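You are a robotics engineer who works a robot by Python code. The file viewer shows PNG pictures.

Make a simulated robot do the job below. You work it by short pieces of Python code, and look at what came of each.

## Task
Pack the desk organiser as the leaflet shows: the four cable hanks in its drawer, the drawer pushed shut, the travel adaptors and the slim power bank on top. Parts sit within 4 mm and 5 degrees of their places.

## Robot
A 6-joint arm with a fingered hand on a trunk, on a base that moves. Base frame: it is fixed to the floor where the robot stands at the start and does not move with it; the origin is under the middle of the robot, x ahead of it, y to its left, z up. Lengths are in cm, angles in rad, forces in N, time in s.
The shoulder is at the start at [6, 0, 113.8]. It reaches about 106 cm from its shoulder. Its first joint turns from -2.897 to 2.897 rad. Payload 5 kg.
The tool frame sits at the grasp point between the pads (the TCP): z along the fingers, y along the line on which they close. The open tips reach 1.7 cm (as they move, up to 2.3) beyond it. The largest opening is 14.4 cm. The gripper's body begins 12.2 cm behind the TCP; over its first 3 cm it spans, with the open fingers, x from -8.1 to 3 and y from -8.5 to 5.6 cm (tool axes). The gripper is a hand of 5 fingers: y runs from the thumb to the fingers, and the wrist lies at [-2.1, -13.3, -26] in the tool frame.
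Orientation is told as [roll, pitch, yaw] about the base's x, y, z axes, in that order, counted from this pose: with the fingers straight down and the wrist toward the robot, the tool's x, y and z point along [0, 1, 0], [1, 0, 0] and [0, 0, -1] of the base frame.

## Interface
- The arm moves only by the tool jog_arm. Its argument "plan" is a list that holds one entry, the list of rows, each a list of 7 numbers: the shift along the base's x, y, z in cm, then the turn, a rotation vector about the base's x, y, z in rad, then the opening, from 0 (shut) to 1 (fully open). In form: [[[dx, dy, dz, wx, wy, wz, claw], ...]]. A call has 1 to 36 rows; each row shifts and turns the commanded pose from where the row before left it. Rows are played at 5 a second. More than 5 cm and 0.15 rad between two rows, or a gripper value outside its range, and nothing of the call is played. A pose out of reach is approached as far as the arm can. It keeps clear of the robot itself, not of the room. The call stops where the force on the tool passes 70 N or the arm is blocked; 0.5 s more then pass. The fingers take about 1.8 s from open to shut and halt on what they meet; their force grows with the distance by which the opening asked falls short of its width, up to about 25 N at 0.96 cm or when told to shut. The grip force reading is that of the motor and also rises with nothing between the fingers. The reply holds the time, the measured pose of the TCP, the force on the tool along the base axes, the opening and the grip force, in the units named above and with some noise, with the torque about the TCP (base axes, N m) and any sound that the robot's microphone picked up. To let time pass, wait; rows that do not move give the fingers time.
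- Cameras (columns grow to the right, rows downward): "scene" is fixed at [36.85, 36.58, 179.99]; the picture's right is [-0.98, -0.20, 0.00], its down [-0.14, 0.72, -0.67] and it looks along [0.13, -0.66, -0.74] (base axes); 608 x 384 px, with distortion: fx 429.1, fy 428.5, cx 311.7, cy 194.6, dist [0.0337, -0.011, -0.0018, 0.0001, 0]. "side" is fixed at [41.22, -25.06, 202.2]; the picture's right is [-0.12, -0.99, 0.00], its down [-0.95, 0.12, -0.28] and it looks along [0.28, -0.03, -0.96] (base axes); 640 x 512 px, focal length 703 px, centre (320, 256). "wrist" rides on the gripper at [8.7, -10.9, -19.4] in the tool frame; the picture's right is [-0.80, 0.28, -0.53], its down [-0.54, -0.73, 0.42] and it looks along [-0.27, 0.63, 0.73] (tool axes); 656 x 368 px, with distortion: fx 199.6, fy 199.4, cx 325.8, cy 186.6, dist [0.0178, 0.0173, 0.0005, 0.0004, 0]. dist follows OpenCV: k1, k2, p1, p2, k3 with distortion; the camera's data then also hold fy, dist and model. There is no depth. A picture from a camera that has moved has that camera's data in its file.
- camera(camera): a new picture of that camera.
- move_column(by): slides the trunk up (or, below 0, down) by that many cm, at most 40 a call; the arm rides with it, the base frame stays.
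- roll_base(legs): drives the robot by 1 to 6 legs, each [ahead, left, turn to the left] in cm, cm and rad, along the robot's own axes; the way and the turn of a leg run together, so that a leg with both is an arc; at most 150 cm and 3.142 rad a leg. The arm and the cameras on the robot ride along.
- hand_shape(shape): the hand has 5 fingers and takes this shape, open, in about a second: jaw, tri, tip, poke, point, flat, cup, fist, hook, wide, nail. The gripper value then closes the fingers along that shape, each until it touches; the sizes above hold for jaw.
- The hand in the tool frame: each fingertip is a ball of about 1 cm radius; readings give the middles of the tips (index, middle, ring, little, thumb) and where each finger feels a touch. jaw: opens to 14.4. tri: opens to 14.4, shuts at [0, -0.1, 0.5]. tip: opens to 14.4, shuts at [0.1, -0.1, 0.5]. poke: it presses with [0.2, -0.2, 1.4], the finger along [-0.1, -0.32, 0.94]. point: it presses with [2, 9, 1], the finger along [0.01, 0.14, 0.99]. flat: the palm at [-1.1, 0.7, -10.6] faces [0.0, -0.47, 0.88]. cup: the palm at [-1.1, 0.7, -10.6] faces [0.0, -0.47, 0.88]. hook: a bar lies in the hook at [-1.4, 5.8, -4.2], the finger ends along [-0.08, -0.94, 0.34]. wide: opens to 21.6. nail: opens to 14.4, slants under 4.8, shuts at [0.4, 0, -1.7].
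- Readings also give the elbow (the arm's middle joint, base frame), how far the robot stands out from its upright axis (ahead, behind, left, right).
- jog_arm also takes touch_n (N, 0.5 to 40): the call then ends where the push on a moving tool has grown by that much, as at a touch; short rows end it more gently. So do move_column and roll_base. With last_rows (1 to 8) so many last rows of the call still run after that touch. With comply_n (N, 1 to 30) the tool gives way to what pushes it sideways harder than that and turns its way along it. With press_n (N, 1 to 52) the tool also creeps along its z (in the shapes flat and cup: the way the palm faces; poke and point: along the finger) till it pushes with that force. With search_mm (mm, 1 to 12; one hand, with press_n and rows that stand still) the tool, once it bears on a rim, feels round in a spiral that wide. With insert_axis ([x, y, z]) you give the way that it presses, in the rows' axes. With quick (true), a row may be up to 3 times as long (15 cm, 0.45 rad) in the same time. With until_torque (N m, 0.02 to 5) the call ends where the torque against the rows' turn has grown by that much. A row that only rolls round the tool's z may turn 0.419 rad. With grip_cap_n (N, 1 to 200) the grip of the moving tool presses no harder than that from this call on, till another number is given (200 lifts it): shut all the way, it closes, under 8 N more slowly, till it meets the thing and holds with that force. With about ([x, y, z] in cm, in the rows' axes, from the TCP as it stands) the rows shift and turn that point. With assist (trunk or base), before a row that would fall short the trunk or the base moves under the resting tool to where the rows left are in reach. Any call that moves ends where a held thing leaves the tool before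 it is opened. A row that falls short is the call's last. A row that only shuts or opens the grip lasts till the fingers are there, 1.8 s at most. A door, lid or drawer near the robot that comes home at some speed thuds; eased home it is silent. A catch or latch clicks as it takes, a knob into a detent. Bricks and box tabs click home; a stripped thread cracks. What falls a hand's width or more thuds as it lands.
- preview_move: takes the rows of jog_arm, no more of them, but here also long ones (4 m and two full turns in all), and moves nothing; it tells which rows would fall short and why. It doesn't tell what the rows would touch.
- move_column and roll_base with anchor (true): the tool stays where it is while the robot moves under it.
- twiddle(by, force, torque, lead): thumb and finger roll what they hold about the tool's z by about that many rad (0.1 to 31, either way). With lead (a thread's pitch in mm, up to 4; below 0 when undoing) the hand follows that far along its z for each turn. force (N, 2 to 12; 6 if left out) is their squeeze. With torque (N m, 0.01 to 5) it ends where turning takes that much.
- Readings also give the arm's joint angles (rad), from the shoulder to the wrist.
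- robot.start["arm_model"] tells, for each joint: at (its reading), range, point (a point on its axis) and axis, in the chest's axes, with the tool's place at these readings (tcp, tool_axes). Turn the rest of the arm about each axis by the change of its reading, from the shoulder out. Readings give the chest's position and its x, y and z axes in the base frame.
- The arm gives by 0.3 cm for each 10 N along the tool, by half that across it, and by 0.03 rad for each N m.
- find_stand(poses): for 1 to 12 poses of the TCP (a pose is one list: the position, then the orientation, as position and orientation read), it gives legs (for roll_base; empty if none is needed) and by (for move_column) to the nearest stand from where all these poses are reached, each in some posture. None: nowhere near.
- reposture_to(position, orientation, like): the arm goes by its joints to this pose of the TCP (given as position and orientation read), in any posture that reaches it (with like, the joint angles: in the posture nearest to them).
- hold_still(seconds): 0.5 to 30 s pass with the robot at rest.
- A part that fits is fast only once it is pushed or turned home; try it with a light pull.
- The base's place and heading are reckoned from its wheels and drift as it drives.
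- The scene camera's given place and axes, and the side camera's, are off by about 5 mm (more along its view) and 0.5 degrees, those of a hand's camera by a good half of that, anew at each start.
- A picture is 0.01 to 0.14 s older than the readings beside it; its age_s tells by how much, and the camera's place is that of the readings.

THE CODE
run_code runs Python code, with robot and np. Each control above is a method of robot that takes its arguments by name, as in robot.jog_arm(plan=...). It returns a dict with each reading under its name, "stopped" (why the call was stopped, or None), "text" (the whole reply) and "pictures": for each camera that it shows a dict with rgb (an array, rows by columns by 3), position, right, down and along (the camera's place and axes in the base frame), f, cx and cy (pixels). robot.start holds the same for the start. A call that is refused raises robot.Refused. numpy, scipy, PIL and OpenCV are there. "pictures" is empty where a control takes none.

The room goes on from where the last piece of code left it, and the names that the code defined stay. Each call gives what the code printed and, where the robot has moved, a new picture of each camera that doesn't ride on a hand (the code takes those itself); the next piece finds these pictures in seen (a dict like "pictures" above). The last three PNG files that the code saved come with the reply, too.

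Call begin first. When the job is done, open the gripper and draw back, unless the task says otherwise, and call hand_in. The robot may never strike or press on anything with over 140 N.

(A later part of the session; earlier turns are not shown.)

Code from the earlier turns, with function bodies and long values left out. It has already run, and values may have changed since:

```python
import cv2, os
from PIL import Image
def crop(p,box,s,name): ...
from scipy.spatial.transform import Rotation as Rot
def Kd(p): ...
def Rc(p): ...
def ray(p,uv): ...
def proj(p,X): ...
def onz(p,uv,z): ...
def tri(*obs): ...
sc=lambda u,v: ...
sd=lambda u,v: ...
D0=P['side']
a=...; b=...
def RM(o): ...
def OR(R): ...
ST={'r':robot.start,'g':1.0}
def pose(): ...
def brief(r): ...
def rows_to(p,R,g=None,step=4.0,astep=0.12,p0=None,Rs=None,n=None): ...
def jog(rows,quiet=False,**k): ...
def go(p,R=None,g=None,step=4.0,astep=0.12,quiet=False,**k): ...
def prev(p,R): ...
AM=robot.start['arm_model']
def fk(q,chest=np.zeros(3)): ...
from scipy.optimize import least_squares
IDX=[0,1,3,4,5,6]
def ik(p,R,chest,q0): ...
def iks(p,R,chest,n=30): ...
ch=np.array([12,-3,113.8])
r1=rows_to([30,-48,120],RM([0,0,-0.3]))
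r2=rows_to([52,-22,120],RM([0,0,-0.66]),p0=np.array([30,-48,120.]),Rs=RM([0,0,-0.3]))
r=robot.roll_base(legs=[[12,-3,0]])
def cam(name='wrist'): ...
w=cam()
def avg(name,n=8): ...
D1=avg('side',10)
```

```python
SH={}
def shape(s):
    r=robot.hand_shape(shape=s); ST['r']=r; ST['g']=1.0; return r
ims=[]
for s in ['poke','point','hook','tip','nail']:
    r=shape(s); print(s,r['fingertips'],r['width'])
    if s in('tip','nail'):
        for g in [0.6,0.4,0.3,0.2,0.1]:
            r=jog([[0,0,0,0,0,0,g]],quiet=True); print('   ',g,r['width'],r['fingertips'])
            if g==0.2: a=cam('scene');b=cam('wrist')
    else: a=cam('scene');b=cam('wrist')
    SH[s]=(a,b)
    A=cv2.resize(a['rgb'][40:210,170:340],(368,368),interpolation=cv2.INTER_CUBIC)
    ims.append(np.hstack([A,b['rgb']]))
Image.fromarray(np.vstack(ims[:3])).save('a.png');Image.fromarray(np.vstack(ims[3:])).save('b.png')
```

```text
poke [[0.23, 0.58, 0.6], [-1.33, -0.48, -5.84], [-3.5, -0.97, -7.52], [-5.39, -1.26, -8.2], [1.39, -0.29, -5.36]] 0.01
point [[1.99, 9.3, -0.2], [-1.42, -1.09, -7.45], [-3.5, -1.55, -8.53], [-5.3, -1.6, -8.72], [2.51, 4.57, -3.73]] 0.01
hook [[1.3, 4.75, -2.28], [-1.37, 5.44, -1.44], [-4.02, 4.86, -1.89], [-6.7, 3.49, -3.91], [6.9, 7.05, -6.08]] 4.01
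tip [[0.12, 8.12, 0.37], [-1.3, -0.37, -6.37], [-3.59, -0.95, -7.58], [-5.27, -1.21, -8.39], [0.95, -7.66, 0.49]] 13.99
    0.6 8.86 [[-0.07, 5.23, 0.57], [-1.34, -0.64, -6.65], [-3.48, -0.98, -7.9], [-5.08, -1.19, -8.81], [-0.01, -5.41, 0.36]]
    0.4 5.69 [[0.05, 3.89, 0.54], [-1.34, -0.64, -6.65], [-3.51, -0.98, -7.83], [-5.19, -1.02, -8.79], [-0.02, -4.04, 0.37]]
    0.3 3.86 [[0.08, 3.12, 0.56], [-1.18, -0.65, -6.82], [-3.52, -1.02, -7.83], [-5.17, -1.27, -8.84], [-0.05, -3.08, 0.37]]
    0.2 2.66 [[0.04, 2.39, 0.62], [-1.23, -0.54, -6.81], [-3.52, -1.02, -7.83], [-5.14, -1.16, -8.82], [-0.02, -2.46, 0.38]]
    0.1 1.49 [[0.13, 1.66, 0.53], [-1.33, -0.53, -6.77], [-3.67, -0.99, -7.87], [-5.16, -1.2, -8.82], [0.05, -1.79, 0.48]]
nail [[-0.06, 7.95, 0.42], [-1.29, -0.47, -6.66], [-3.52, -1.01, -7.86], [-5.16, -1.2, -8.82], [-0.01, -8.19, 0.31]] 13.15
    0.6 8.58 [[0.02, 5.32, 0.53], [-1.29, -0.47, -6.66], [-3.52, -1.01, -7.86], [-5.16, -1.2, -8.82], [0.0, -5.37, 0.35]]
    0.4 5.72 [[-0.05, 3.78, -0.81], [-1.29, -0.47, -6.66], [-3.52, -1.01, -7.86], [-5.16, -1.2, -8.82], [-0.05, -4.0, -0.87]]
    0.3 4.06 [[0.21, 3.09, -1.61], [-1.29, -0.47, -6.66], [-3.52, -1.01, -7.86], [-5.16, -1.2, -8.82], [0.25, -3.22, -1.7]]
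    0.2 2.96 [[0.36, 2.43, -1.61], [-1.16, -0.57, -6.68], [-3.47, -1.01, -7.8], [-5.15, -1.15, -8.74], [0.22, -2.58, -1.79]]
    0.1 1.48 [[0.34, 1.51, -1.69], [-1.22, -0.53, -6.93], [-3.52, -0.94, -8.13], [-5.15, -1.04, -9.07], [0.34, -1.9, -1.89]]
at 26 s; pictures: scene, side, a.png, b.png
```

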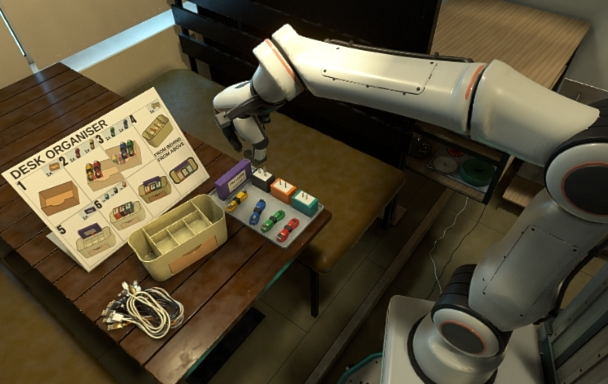

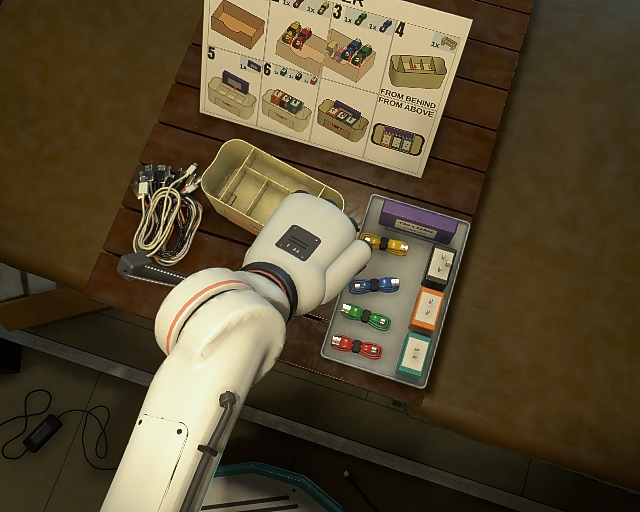

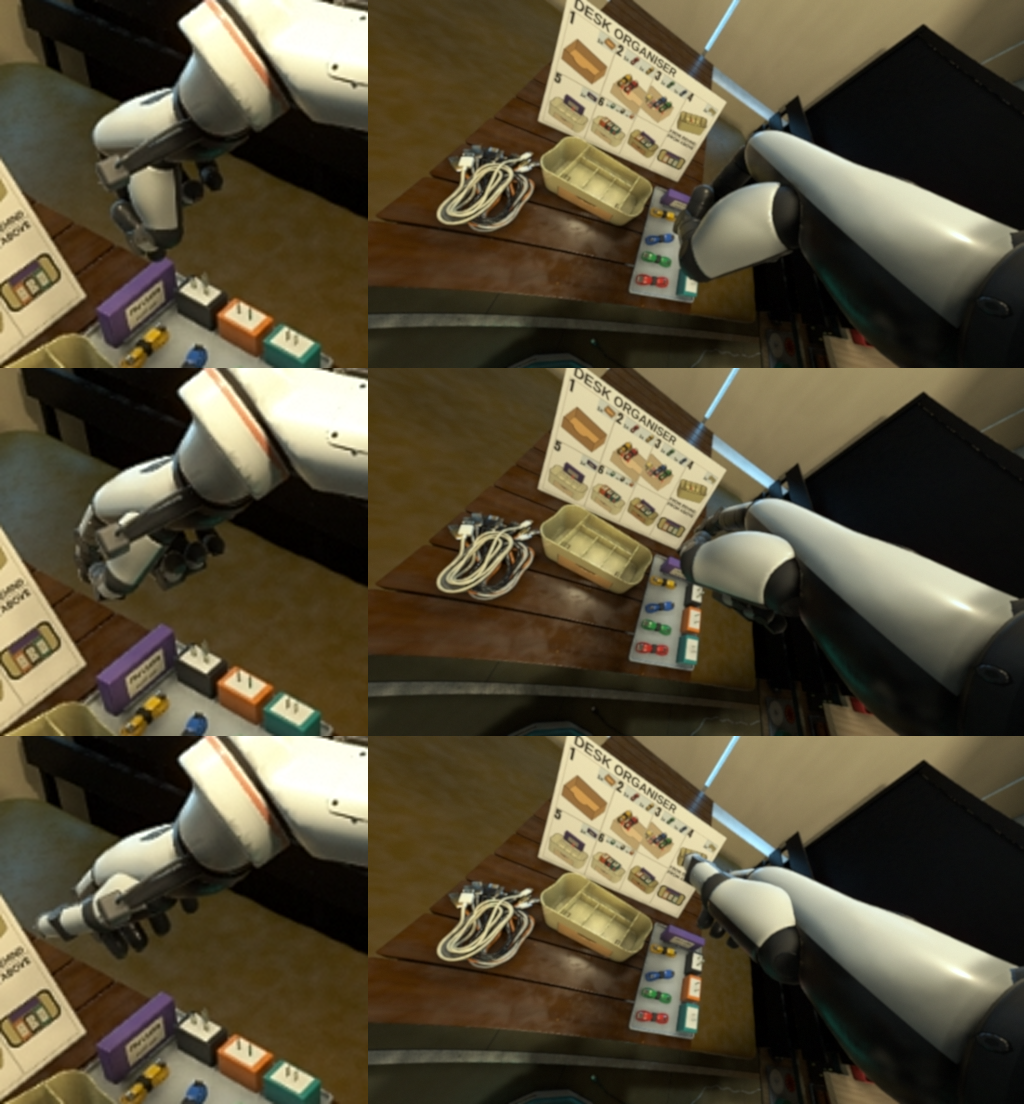

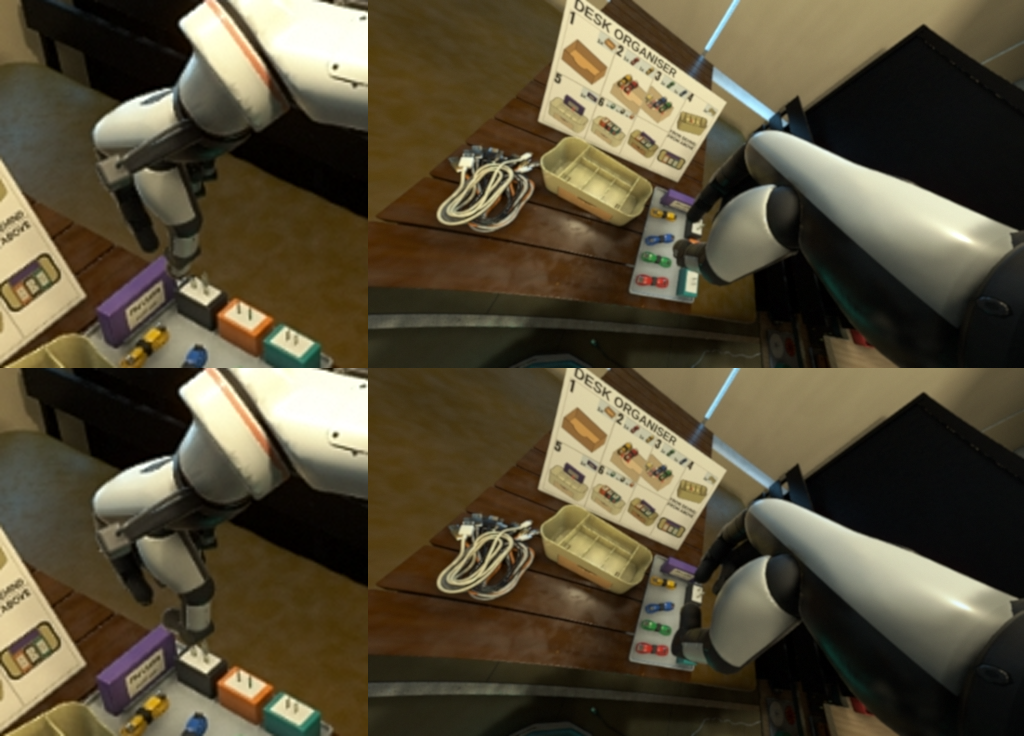

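```python
U=np.array([-0.617,-0.787,0]);V=np.array([0.787,-0.617,0]);Z=np.array([0,0,1.]);O=np.array([78.9,-19.3,85.])
LB=np.array([104.39,-10.76,85.4]);LR=np.array([86.41,-48.73,85.4]);LT=np.array([100.05,-54.97,112.18])
la=(LR-LB)/np.linalg.norm(LR-LB); lb=LT-LR; lb-=la*(lb@la); LH=np.linalg.norm(lb); lb/=LH; ln=np.cross(la,lb); LW=np.linalg.norm(LR-LB)
print(la,lb,ln,LW,LH)
TU=np.array([-0.42,-0.907,0]);TV=np.array([0.907,-0.42,0])
BOX=[(O+4.8*V+5*Z,np.array([U,V,Z]),np.array([11.3,5,5.2])),
 ((LB+LR)/2+lb*LH/2,np.array([la,lb,ln]),np.array([LW/2,LH/2,0.5])),
 (np.array([88,-30,80.]),np.array([TU,TV,Z]),np.array([35,36,5.])),
 (np.array([62,-45.3,88.5]),np.array([TU,TV,Z]),np.array([2.5,11,4.5])),
 (np.array([77,-46,89]),np.array([TU,TV,Z]),np.array([7,2,4.5])),
 (np.array([66,-40,86]),np.array([TU,TV,Z]),np.array([9,16,2])),
 (np.array([83,-3,87]),np.array([TU,TV,Z]),np.array([7,10,3]))]
def clear(pts,rad):
    pts=np.array(pts);out=[]
    for c,A,h in BOX:
        d=np.abs((pts-c)@A.T)-h
        out.append((np.linalg.norm(np.maximum(d,0),axis=1)+np.minimum(d.max(1),0)-rad).min())
    return np.array(out)
def boxpts(a,b,n=4): 
    return np.array([[x,y,z] for x in np.linspace(a[0],b[0],n) for y in np.linspace(a[1],b[1],n) for z in np.linspace(a[2],b[2],n)])
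CAMP=np.array([8.7,-10.9,-19.4])
CR=np.array([[-0.80,0.28,-0.53],[-0.54,-0.73,0.42],[-0.27,0.63,0.73]])
HP=np.vstack([boxpts([-8.2,-7.4,-18.4],[4,5.8,-1.7]),CAMP,[-2.1,-13.3,-26]]); HR=np.r_[np.zeros(64),3,7]
def chest(): return np.array(ST['r']['chest position'])
def search_view(T,ntar,n=6000,dmin=10,dmax=26,seed=0,cl=3.0,cone=0.35):
    rng=np.random.default_rng(seed);res=[]
    for i in range(n):
        R=RM([rng.uniform(-1.1,1.1),rng.uniform(-1.3,0.5),rng.uniform(-2.4,0.8)])
        d=ntar+rng.normal(size=3)*cone;d/=np.linalg.norm(d)
        dc=CR@(R.T@-d)
        if dc[2]<0.3: continue
        uv=dc[:2]/dc[2]
        if not(-1.2<uv[0]<-0.3 and -0.55<uv[1]<0.55): continue
        for D in np.arange(dmin,dmax,1.):
            p=T+d*D-R@CAMP
            if clear(HP@R.T+p,HR).min()>cl:
                res.append((D*dc[2]**1.5/(d@ntar)**0.5,D,p,R,uv));break
    res.sort(key=lambda a:a[0]); out=[]
    for s,D,p,R,uv in res[:60]:
        q,e=ik(p,R,chest(),ST['r']['joint angles'])
        if e<0.1:
            pts=fk(q,chest())[2]
            arm=np.vstack([np.linspace(pts[3],pts[5],8),pts[6]])
            if clear(arm,7).min()>2: out.append((p,R)); print(round(s,1),D,p,OR(R),uv,q)
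        if len(out)>=3:break
    return out
Lp=lambda a,b:LB+la*a+lb*b
print('steps23');v1=search_view(Lp(21,19),ln,20000)
print('above');v2=search_view(Lp(35,10),ln,20000)
print('notch');v3=search_view(O+4.5*Z,(-V+0.3*Z)/1.044,20000,cone=0.25)
```

```text
[-0.43 -0.9   0.  ] [ 0.44 -0.21  0.87] [-0.79  0.37  0.49] 42.01191854700283 30.693915249059753
steps23
5.6 10.0 [ 93.5  -47.7  111.05] [-0.95 -1.11 -0.6 ] [-1.18 -0.26] [ 0.23  1.15  0.    0.97 -2.6   1.66  1.35]
6.8 10.0 [ 88.17 -43.78 101.28] [-0.15 -0.72 -1.7 ] [-1.06 -0.01] [ 0.19  1.44  0.    0.28 -2.01  1.97  0.97]
7.7 13.0 [ 89.92 -44.65 101.45] [-0.03 -0.49 -1.7 ] [-1.14  0.4 ] [ 0.24  1.22  0.    0.54 -1.68  1.7   1.16]
above
5.0 10.0 [ 83.41 -61.41  98.05] [-0.73 -0.53 -0.84] [-1.19 -0.51] [ 0.47  1.06  0.    1.06 -2.02  1.09  1.18]
5.3 10.0 [ 85.39 -60.81 101.8 ] [-0.93 -0.66 -0.64] [-1.15 -0.43] [ 0.45  1.06  0.    1.12 -2.33  1.2   1.29]
5.3 10.0 [ 88.2  -63.28  94.81] [-0.42 -0.73 -0.74] [-1.07 -0.41] [ 0.57  1.07  0.    1.19  1.05 -0.82 -0.72]
notch
8.8 16.0 [ 65.  -32.   94.5] [-0.64 -0.56 -0.88] [-1.02 -0.51] [ 0.06  0.55  0.    2.15 -2.13  1.5   1.71]
9.1 17.0 [ 64.19 -29.92  93.82] [-0.24 -0.81 -1.24] [-1.17 -0.11] [-0.02  0.64  0.    2.18 -2.18  1.73  2.13]
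10.0 19.0 [ 63.79 -29.27  98.24] [-0.87 -0.92 -0.59] [-1.07 -0.48] [-0.04  0.69  0.    2.26 -2.57  2.08  1.76]
at 26 s; pictures: none, as the robot has not moved
```

```python
def pathcheck(p,R,HPs=None,HRs=None):
    HPs=HP if HPs is None else HPs; HRs=HR if HRs is None else HRs
    p0,Rs=pose(); w=Rot.from_matrix(R@Rs.T).as_rotvec(); m=[]
    for t in np.linspace(0,1,20):
        Rt=Rot.from_rotvec(w*t).as_matrix()@Rs
        m.append(clear(HPs@Rt.T+p0+(np.array(p)-p0)*t,HRs))
    return np.min(m,0)
def rect(p,o,a,b,ra,rb,s=30):
    A,B=np.meshgrid(np.arange(ra[0],ra[1],1/s),np.arange(rb[1],rb[0],-1/s))
    X=o+A[...,None]*a+B[...,None]*b
    K,d=Kd(p);Y=(X.reshape(-1,3)-p['position'])@Rc(p).T
    x=Y[:,0]/Y[:,2];y=Y[:,1]/Y[:,2];r2=x*x+y*y;k=1+d[0]*r2+d[1]*r2*r2
    xd=x*k+2*d[2]*x*y+d[3]*(r2+2*x*x);yd=y*k+d[2]*(r2+2*y*y)+2*d[3]*x*y
    mx=(K[0,0]*xd+K[0,2]).reshape(A.shape);my=(K[1,1]*yd+K[1,2]).reshape(A.shape)
    mx[Y[:,2].reshape(A.shape)<0.1]=-10
    return cv2.remap(p['rgb'],mx.astype(np.float32),my.astype(np.float32),cv2.INTER_CUBIC)
def save(a,n): Image.fromarray(a).save(n)
shape('fist')
v1=search_view(Lp(21,19),ln,20000,cl=5.5)
v2=search_view(Lp(35,11),ln,20000,cl=5.5)
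for p,R in v1: print(pathcheck(p,R))
```

```text
9.0 18.0 [ 89.3 -45.6 110.6] [-0.73 -0.53 -0.84] [-1.19 -0.51] [ 0.23  0.9   0.    1.03 -1.88  1.35  0.86]
9.3 18.0 [ 98.52 -42.96 116.22] [-0.9  -1.03 -0.27] [-1.19  0.4 ] [ 0.24  0.87  0.    1.29 -2.7   1.3   1.68]
9.4 16.0 [ 89.41 -43.17 104.01] [-0.03 -0.49 -1.7 ] [-1.14  0.4 ] [ 0.22  1.14  0.    0.63 -1.68  1.72  1.17]
7.8 15.0 [ 83.65 -60.18 100.3 ] [-0.63 -0.52 -0.75] [-1.13 -0.43] [ 0.5   0.89  0.    1.27 -2.08  0.88  1.39]
9.2 18.0 [ 89.28 -62.79  99.53] [-0.31 -0.67 -0.48] [-1.2 -0.2] [ 0.7   0.92  0.    1.28  0.22 -0.47 -0.21]
9.3 17.0 [ 85.69 -57.22 103.96] [-0.43 -0.92 -0.82] [-1.14  0.19] [ 0.47  0.86  0.    1.47 -2.61  1.18  1.99]
[13.44  5.55 20.64 20.84 14.05 18.15 21.82]
[11.63  5.74 21.52 24.73 19.93 23.83 18.04]
[ 7.43  5.78 16.87 16.59 10.28 14.47 23.99]
at 28 s; pictures: scene, side
```

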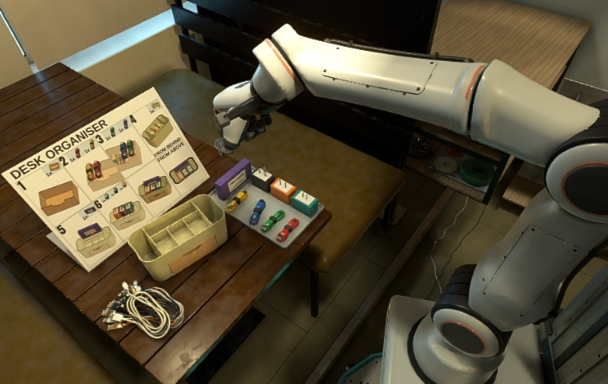

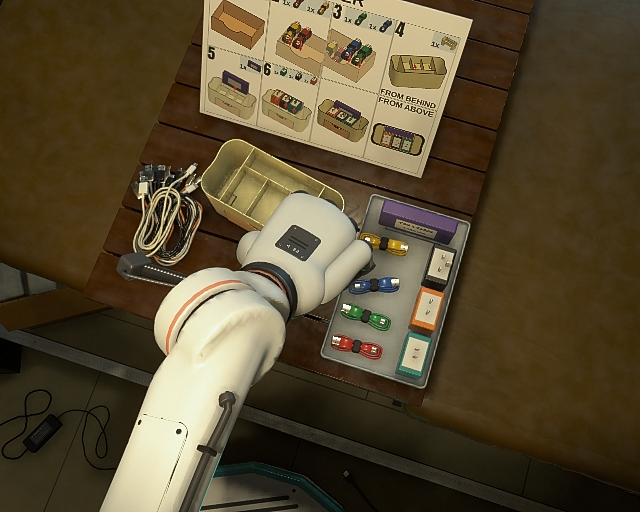

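```python
p,R=v1[0]
print(robot.preview_move(plan=[rows_to(p,R)])['text'])
r=go(p,R,step=3,astep=0.09); print(r['joint angles'], r['fingertips'])
W={}
W['l1']=avg('wrist',6)
crop(W['l1'],(0,0,656,368),2,'a.png')
save(rect(W['l1'],LB,la,lb,(8,43),(11,28),40),'b.png')
```

```text
every row is in reach
fingertips at the last pose, as now bent (base frame): [[91.3, -39.1, 114.9], [89.3, -39.7, 115.8], [87.7, -39.3, 117.5], [86.4, -39.5, 118.7], [93.6, -44.7, 112.0]]
pos [ 89.23 -45.53 110.71] ori [-0.73, -0.53, -0.838] F [-0.1, 0.5, 0.1] T [-0.01, -0.01, 0.02] w 13.65 gf 0.2 stop None
[0.229, 0.894, 0.0, 1.04, -1.878, 1.349, 0.869] [[0.82, -0.68, -8.2], [-1.33, -1.04, -8.2], [-3.54, -1.44, -8.86], [-5.35, -1.38, -9.47], [2.78, 2.45, -2.75]]
at 31 s; pictures: scene, side, a.png, b.png
```

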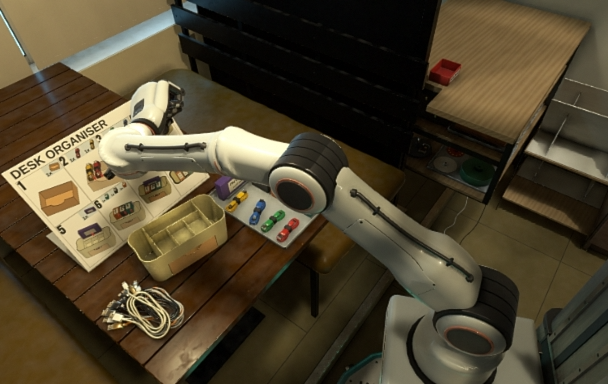

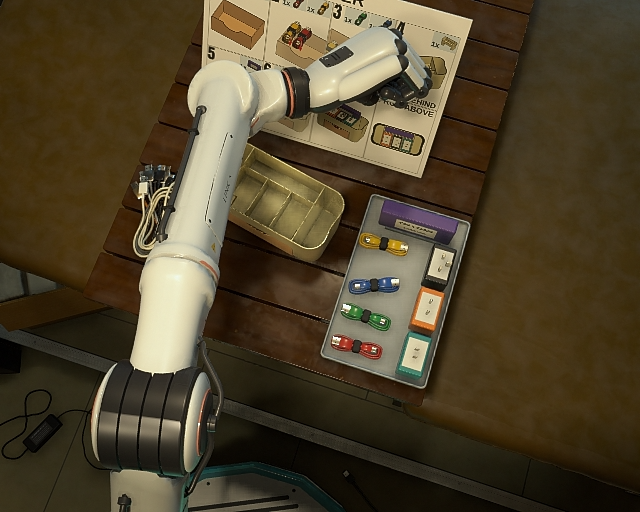

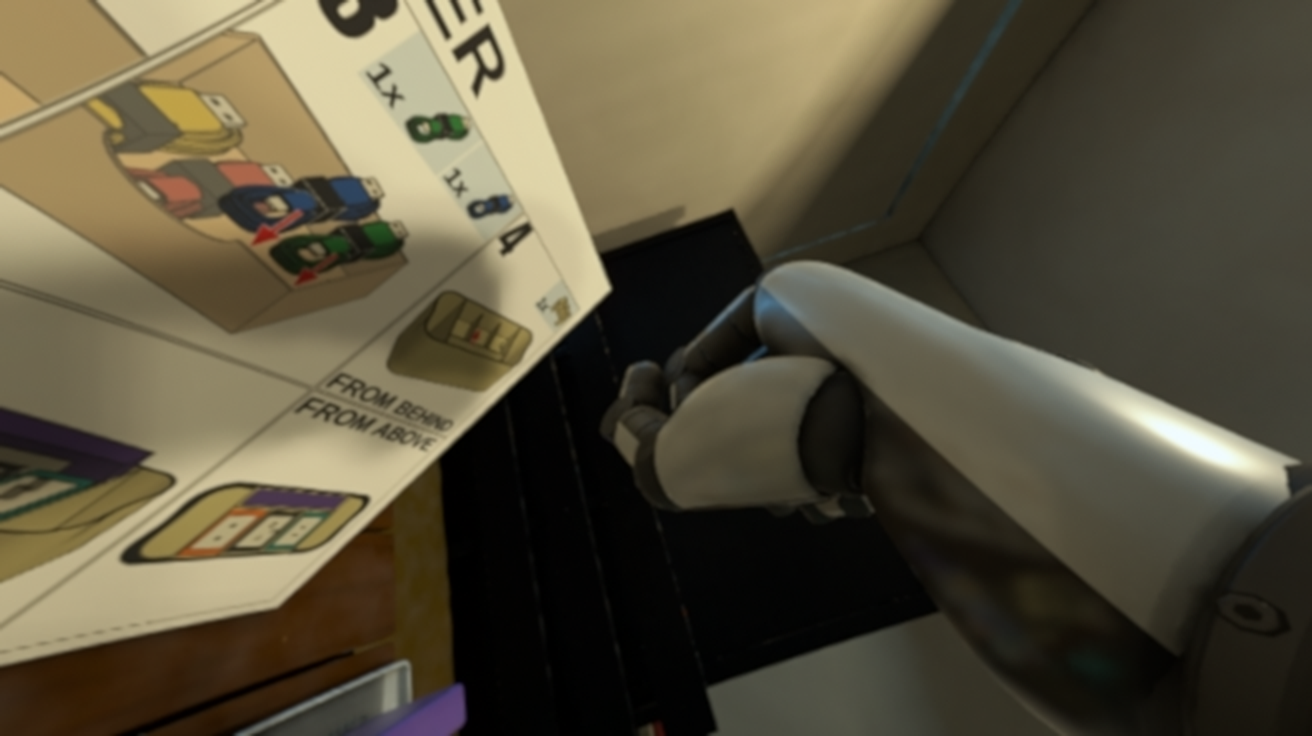

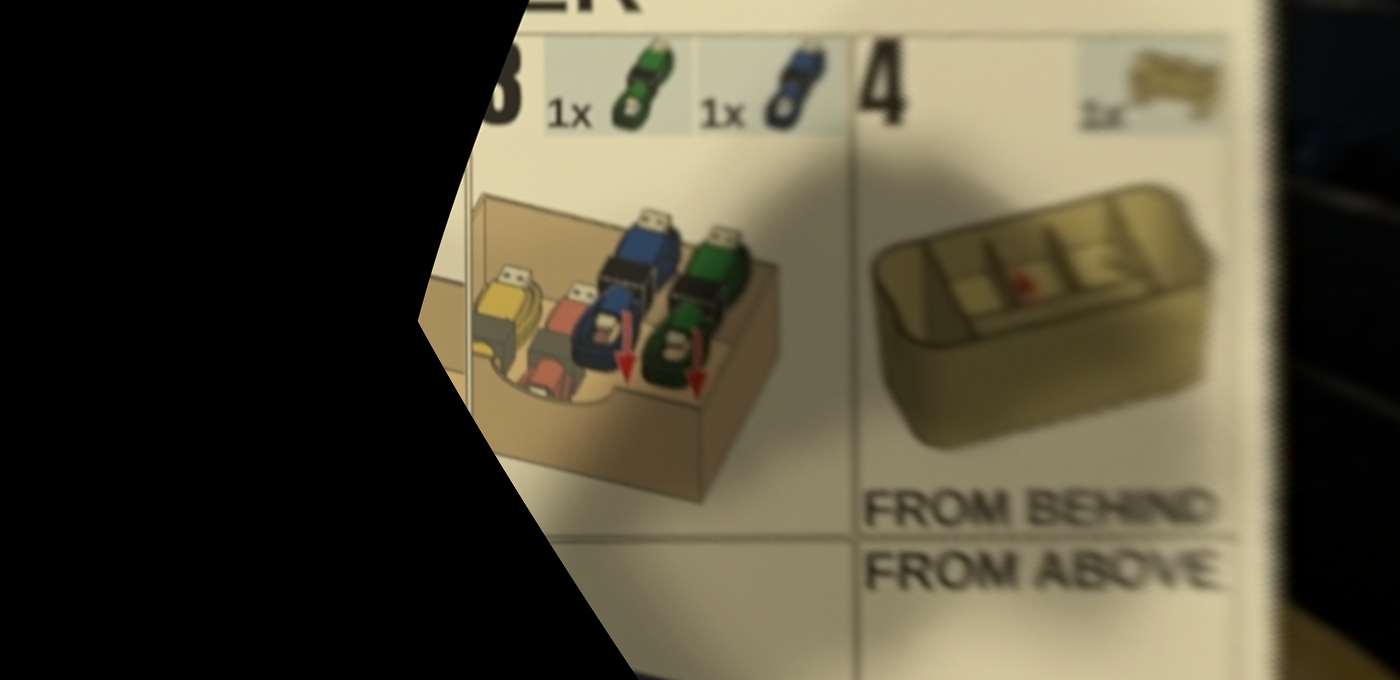

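```python
def armclear(p,R):
    q,e=ik(np.array(p),R,chest(),ST['r']['joint angles']); pts=fk(q,chest())[2]
    arm=np.vstack([np.linspace(pts[3],pts[5],8),pts[6]]); return clear(arm,6.5).min(),e
p1,R1=v1[0]
print(armclear(p1,R1))
for nm,d in [('l2',-10*la),('l3',-18*la+1*ln),('l4',10*la),('l5',9*la-9*lb+1*ln)]:
    print(nm,pathcheck(p1+d,R1).min(),armclear(p1+d,R1))
for nm,d in [('l2',-10*la),('l4',10*la)]:
    r=go(p1+d,R1,step=3); W[nm]=avg('wrist',6)
save(rect(W['l2'],LB,la,lb,(5,32),(11,28),50),'a.png')
save(rect(W['l4'],LB,la,lb,(26,43),(11,28),60),'b.png')
```

```text
(np.float64(17.948502239351022), np.float64(6.204100504442342e-14))
l2 5.550870811741614 (np.float64(17.948502239353445), np.float64(2.4052047641495894e-12))
l3 5.698281703287262 (np.float64(18.948502239611603), np.float64(2.4603531802312906e-10))
l4 5.614484821049617 (np.float64(17.94850223935108), np.float64(1.7665407180686626e-13))
l5 4.780487609785037 (np.float64(11.270787967889792), np.float64(5.779493457040445e-13))
pos [ 93.49 -36.64 110.48] ori [-0.733, -0.528, -0.841] F [1.1, -1.0, 1.3] T [0.02, -0.01, 0.02] w 13.65 gf 0.0 stop None
pos [ 84.94 -54.82 110.55] ori [-0.729, -0.527, -0.838] F [0.8, -0.6, 0.9] T [-0.01, 0.0, 0.01] w 13.65 gf 0.1 stop None
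at 35 s; pictures: scene, side, a.png, b.png
```

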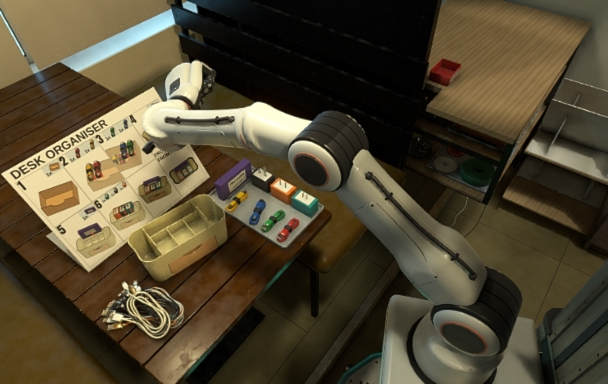

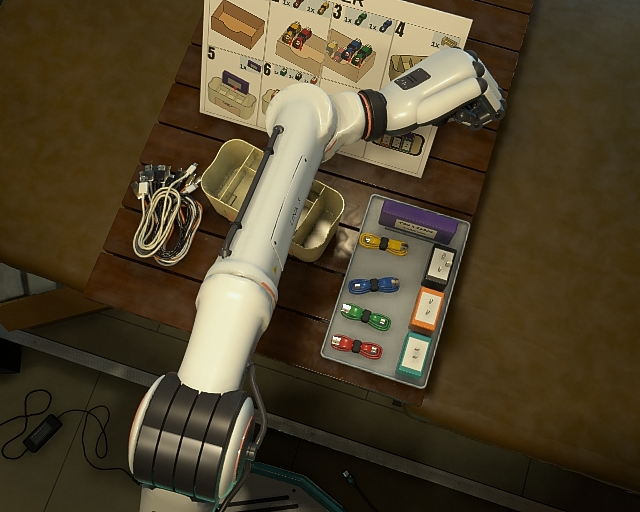

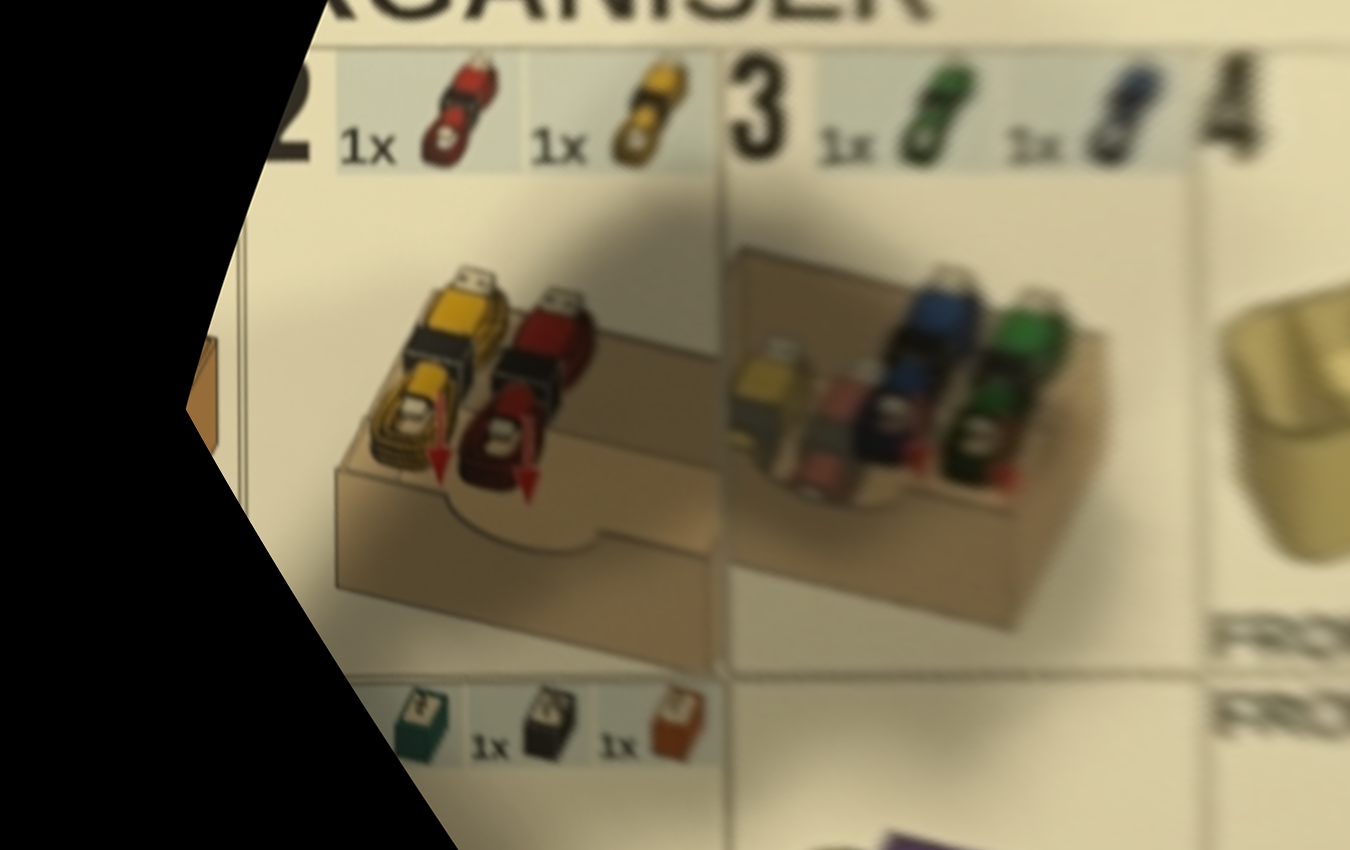

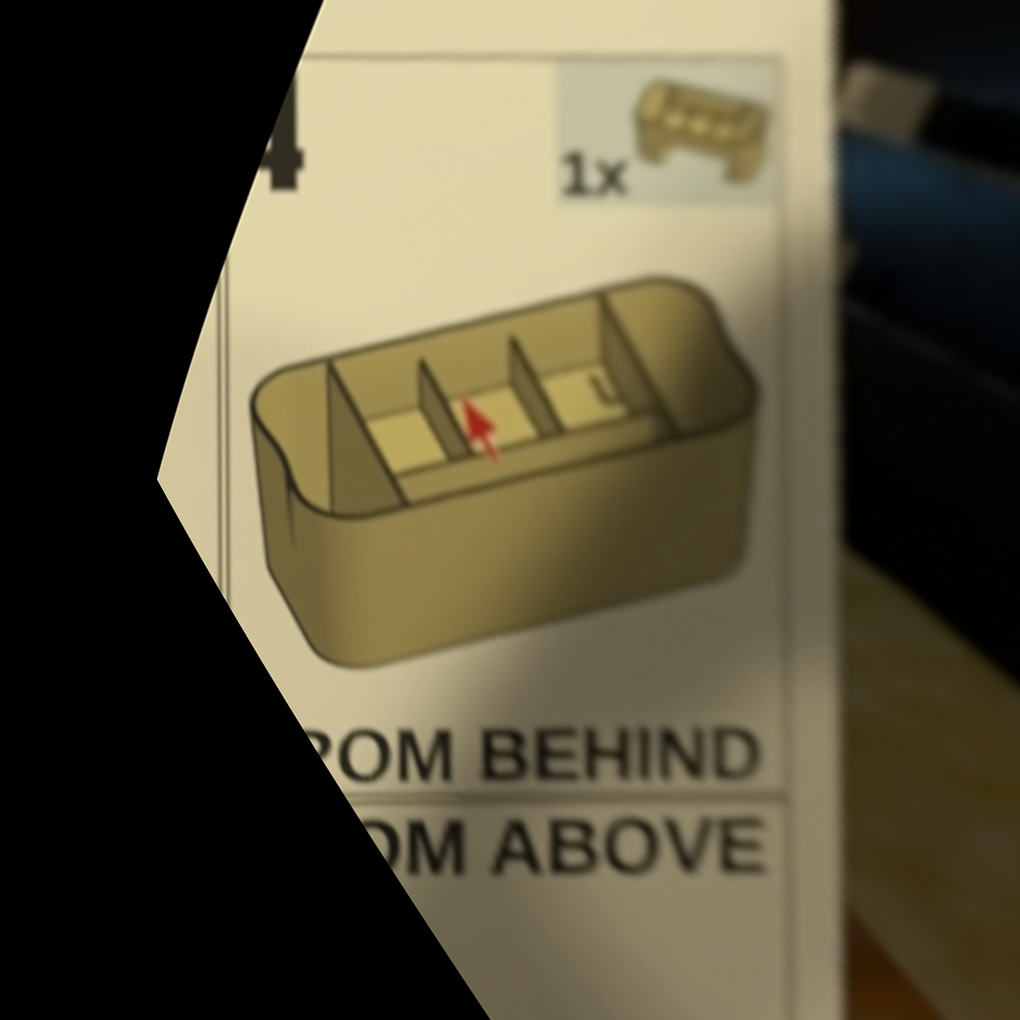

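```python
d=9*la-8.5*lb+1.5*ln
print(pathcheck(p1+d,R1))
r=go(p1+d,R1,step=2.5); W['l5']=avg('wrist',6)
save(rect(W['l5'],LB,la,lb,(24,43),(0,14),70),'a.png')
save(rect(W['l1'],LB,la,lb,(20,43),(0,14),55),'b.png')
save(rect(W['l2'],LB,la,lb,(10,35),(0,14),55),'c.png')
```

```text
[ 7.71  7.15 13.96  9.32  5.46 10.96 18.82]
pos [ 80.43 -51.15 104.01] ori [-0.734, -0.539, -0.844] F [0.2, -0.3, 0.3] T [0.02, 0.01, 0.0] w 13.65 gf 0.2 stop None
at 36 s; pictures: scene, side, a.png, b.png, c.png
```

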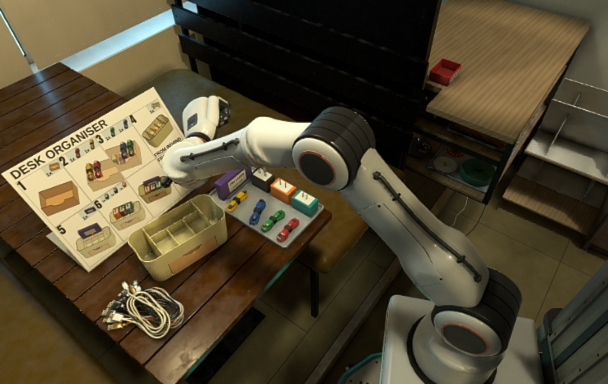

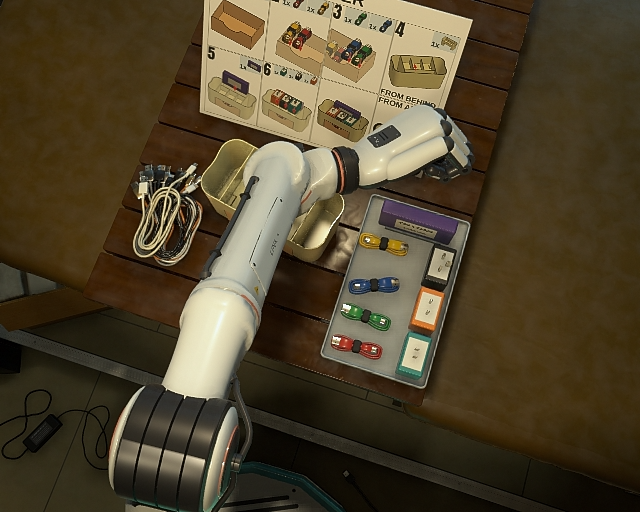

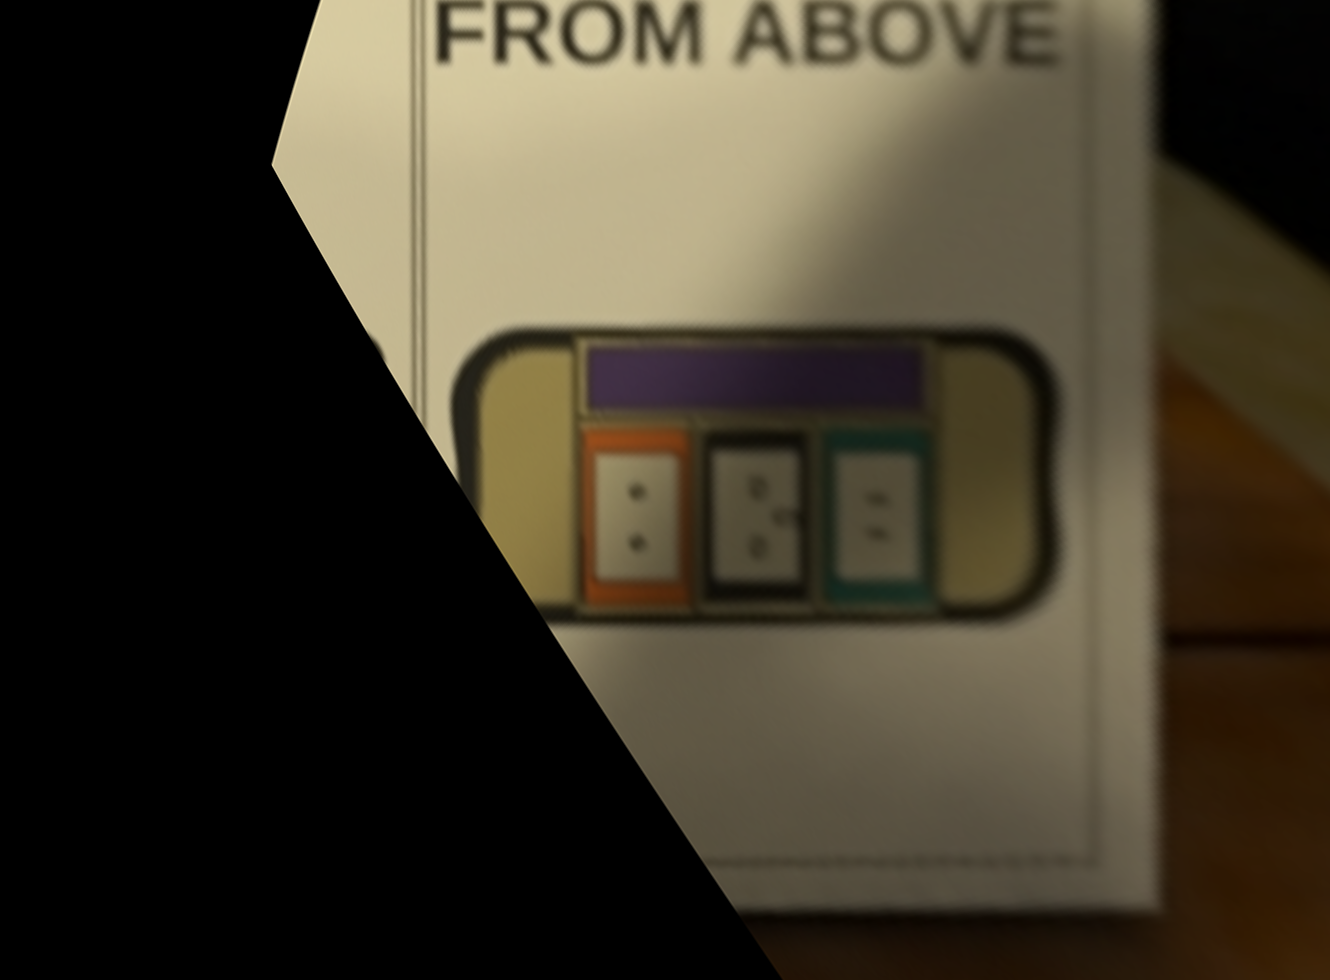

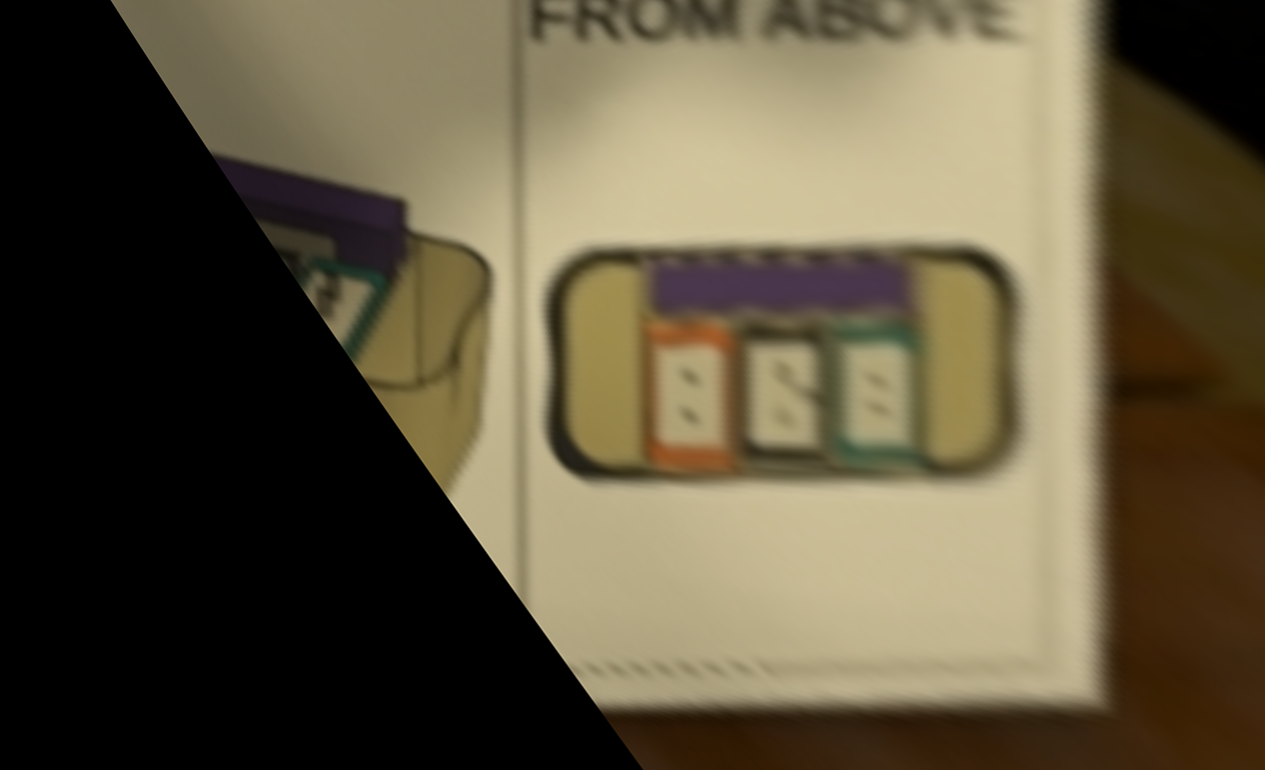

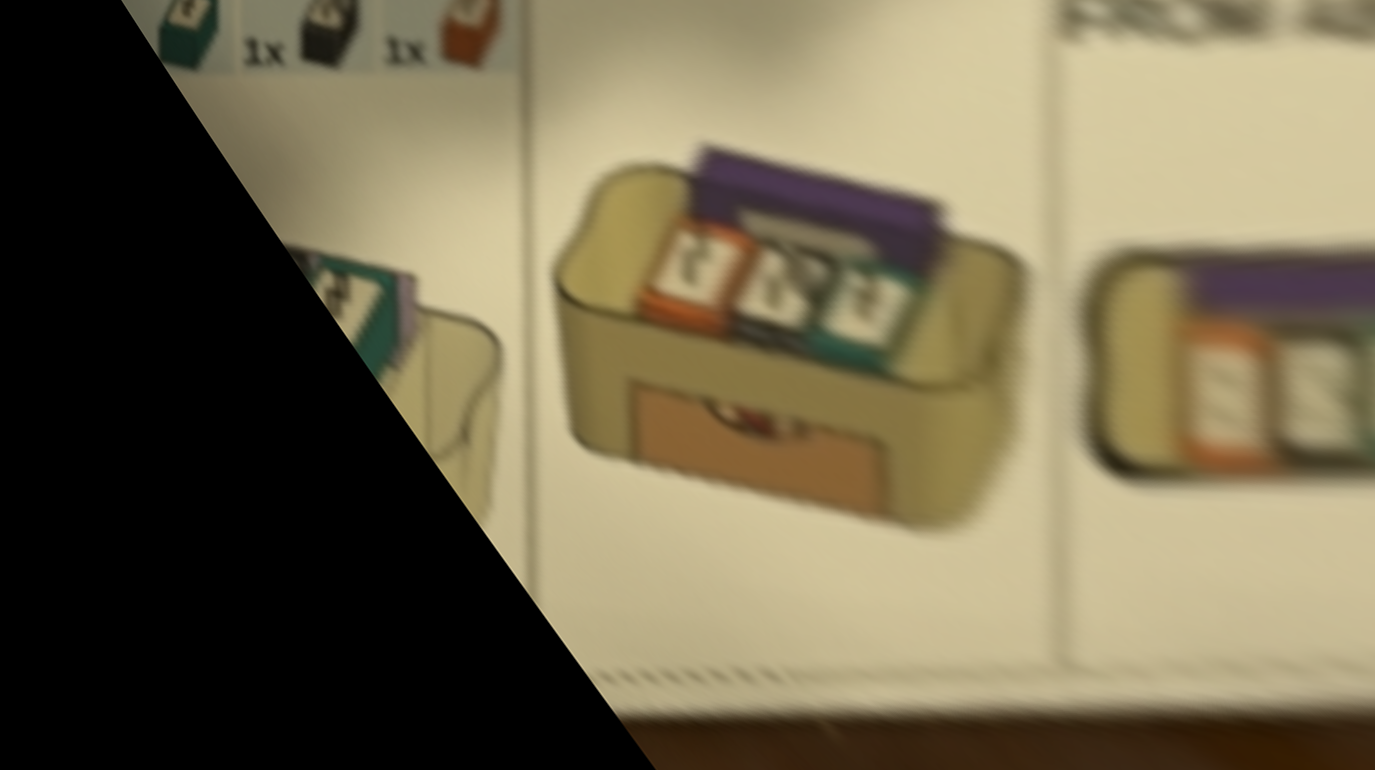

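```python
r=go(pose()[0]+[-6,3,9],R1,step=3)
pn=O-17*V-3*U+14*Z-R1@CAMP; print(pn,clear(HP@R1.T+pn,HR),armclear(pn,R1))
print(pathcheck(pn+[0,0,10],R1))
print(robot.preview_move(plan=[rows_to(pn+[0,0,10],R1)])['text'])
```

```text
pos [ 74.59 -48.05 112.87] ori [-0.731, -0.524, -0.845] F [0.2, 0.5, -0.3] T [-0.02, 0.02, 0.01] w 13.65 gf 0.0 stop None
[ 62.06 -29.66  97.06] [ 5.53 26.37  7.11 13.02 13.05  6.27  6.78] (np.float64(13.921714099562), np.float64(3.3568829261706756e-14))
[10.85 17.56 17.11 16.2  14.67 14.88 16.38]
every row is in reach
fingertips at the last pose, as now bent (base frame): [[64.3, -23.2, 111.7], [62.5, -23.5, 112.7], [60.8, -23.3, 114.2], [59.5, -23.3, 115.6], [66.4, -28.7, 108.7]]
at 37 s; pictures: scene, side
```

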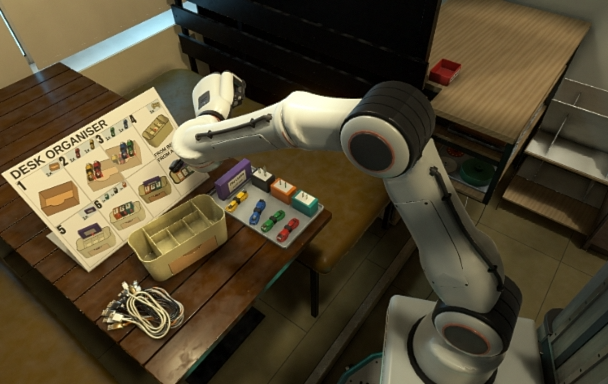

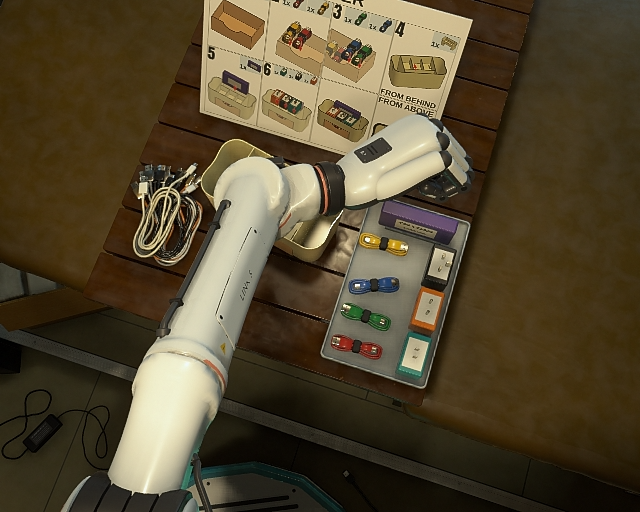

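```python
r=go(pn+[0,0,10],R1,step=3); W['n0']=avg('wrist',6)
r=go(pn,R1,step=2.5); W['n1']=avg('wrist',6)
crop(W['n0'],(0,0,656,368),2,'a.png');crop(W['n1'],(0,0,656,368),2,'b.png')
save(rect(W['n1'],O,U,Z,(-12,12),(-2,12),55),'c.png')
```

```text
pos [ 62.02 -29.56 107.51] ori [-0.731, -0.534, -0.837] F [-0.9, -1.3, -0.2] T [0.0, 0.01, 0.0] w 13.65 gf 0.0 stop None
pos [ 62.09 -29.87  96.75] ori [-0.728, -0.524, -0.845] F [0.4, -0.4, 0.4] T [0.01, 0.0, -0.03] w 13.65 gf 0.1 stop None
at 42 s; pictures: scene, side, a.png, b.png, c.png
```

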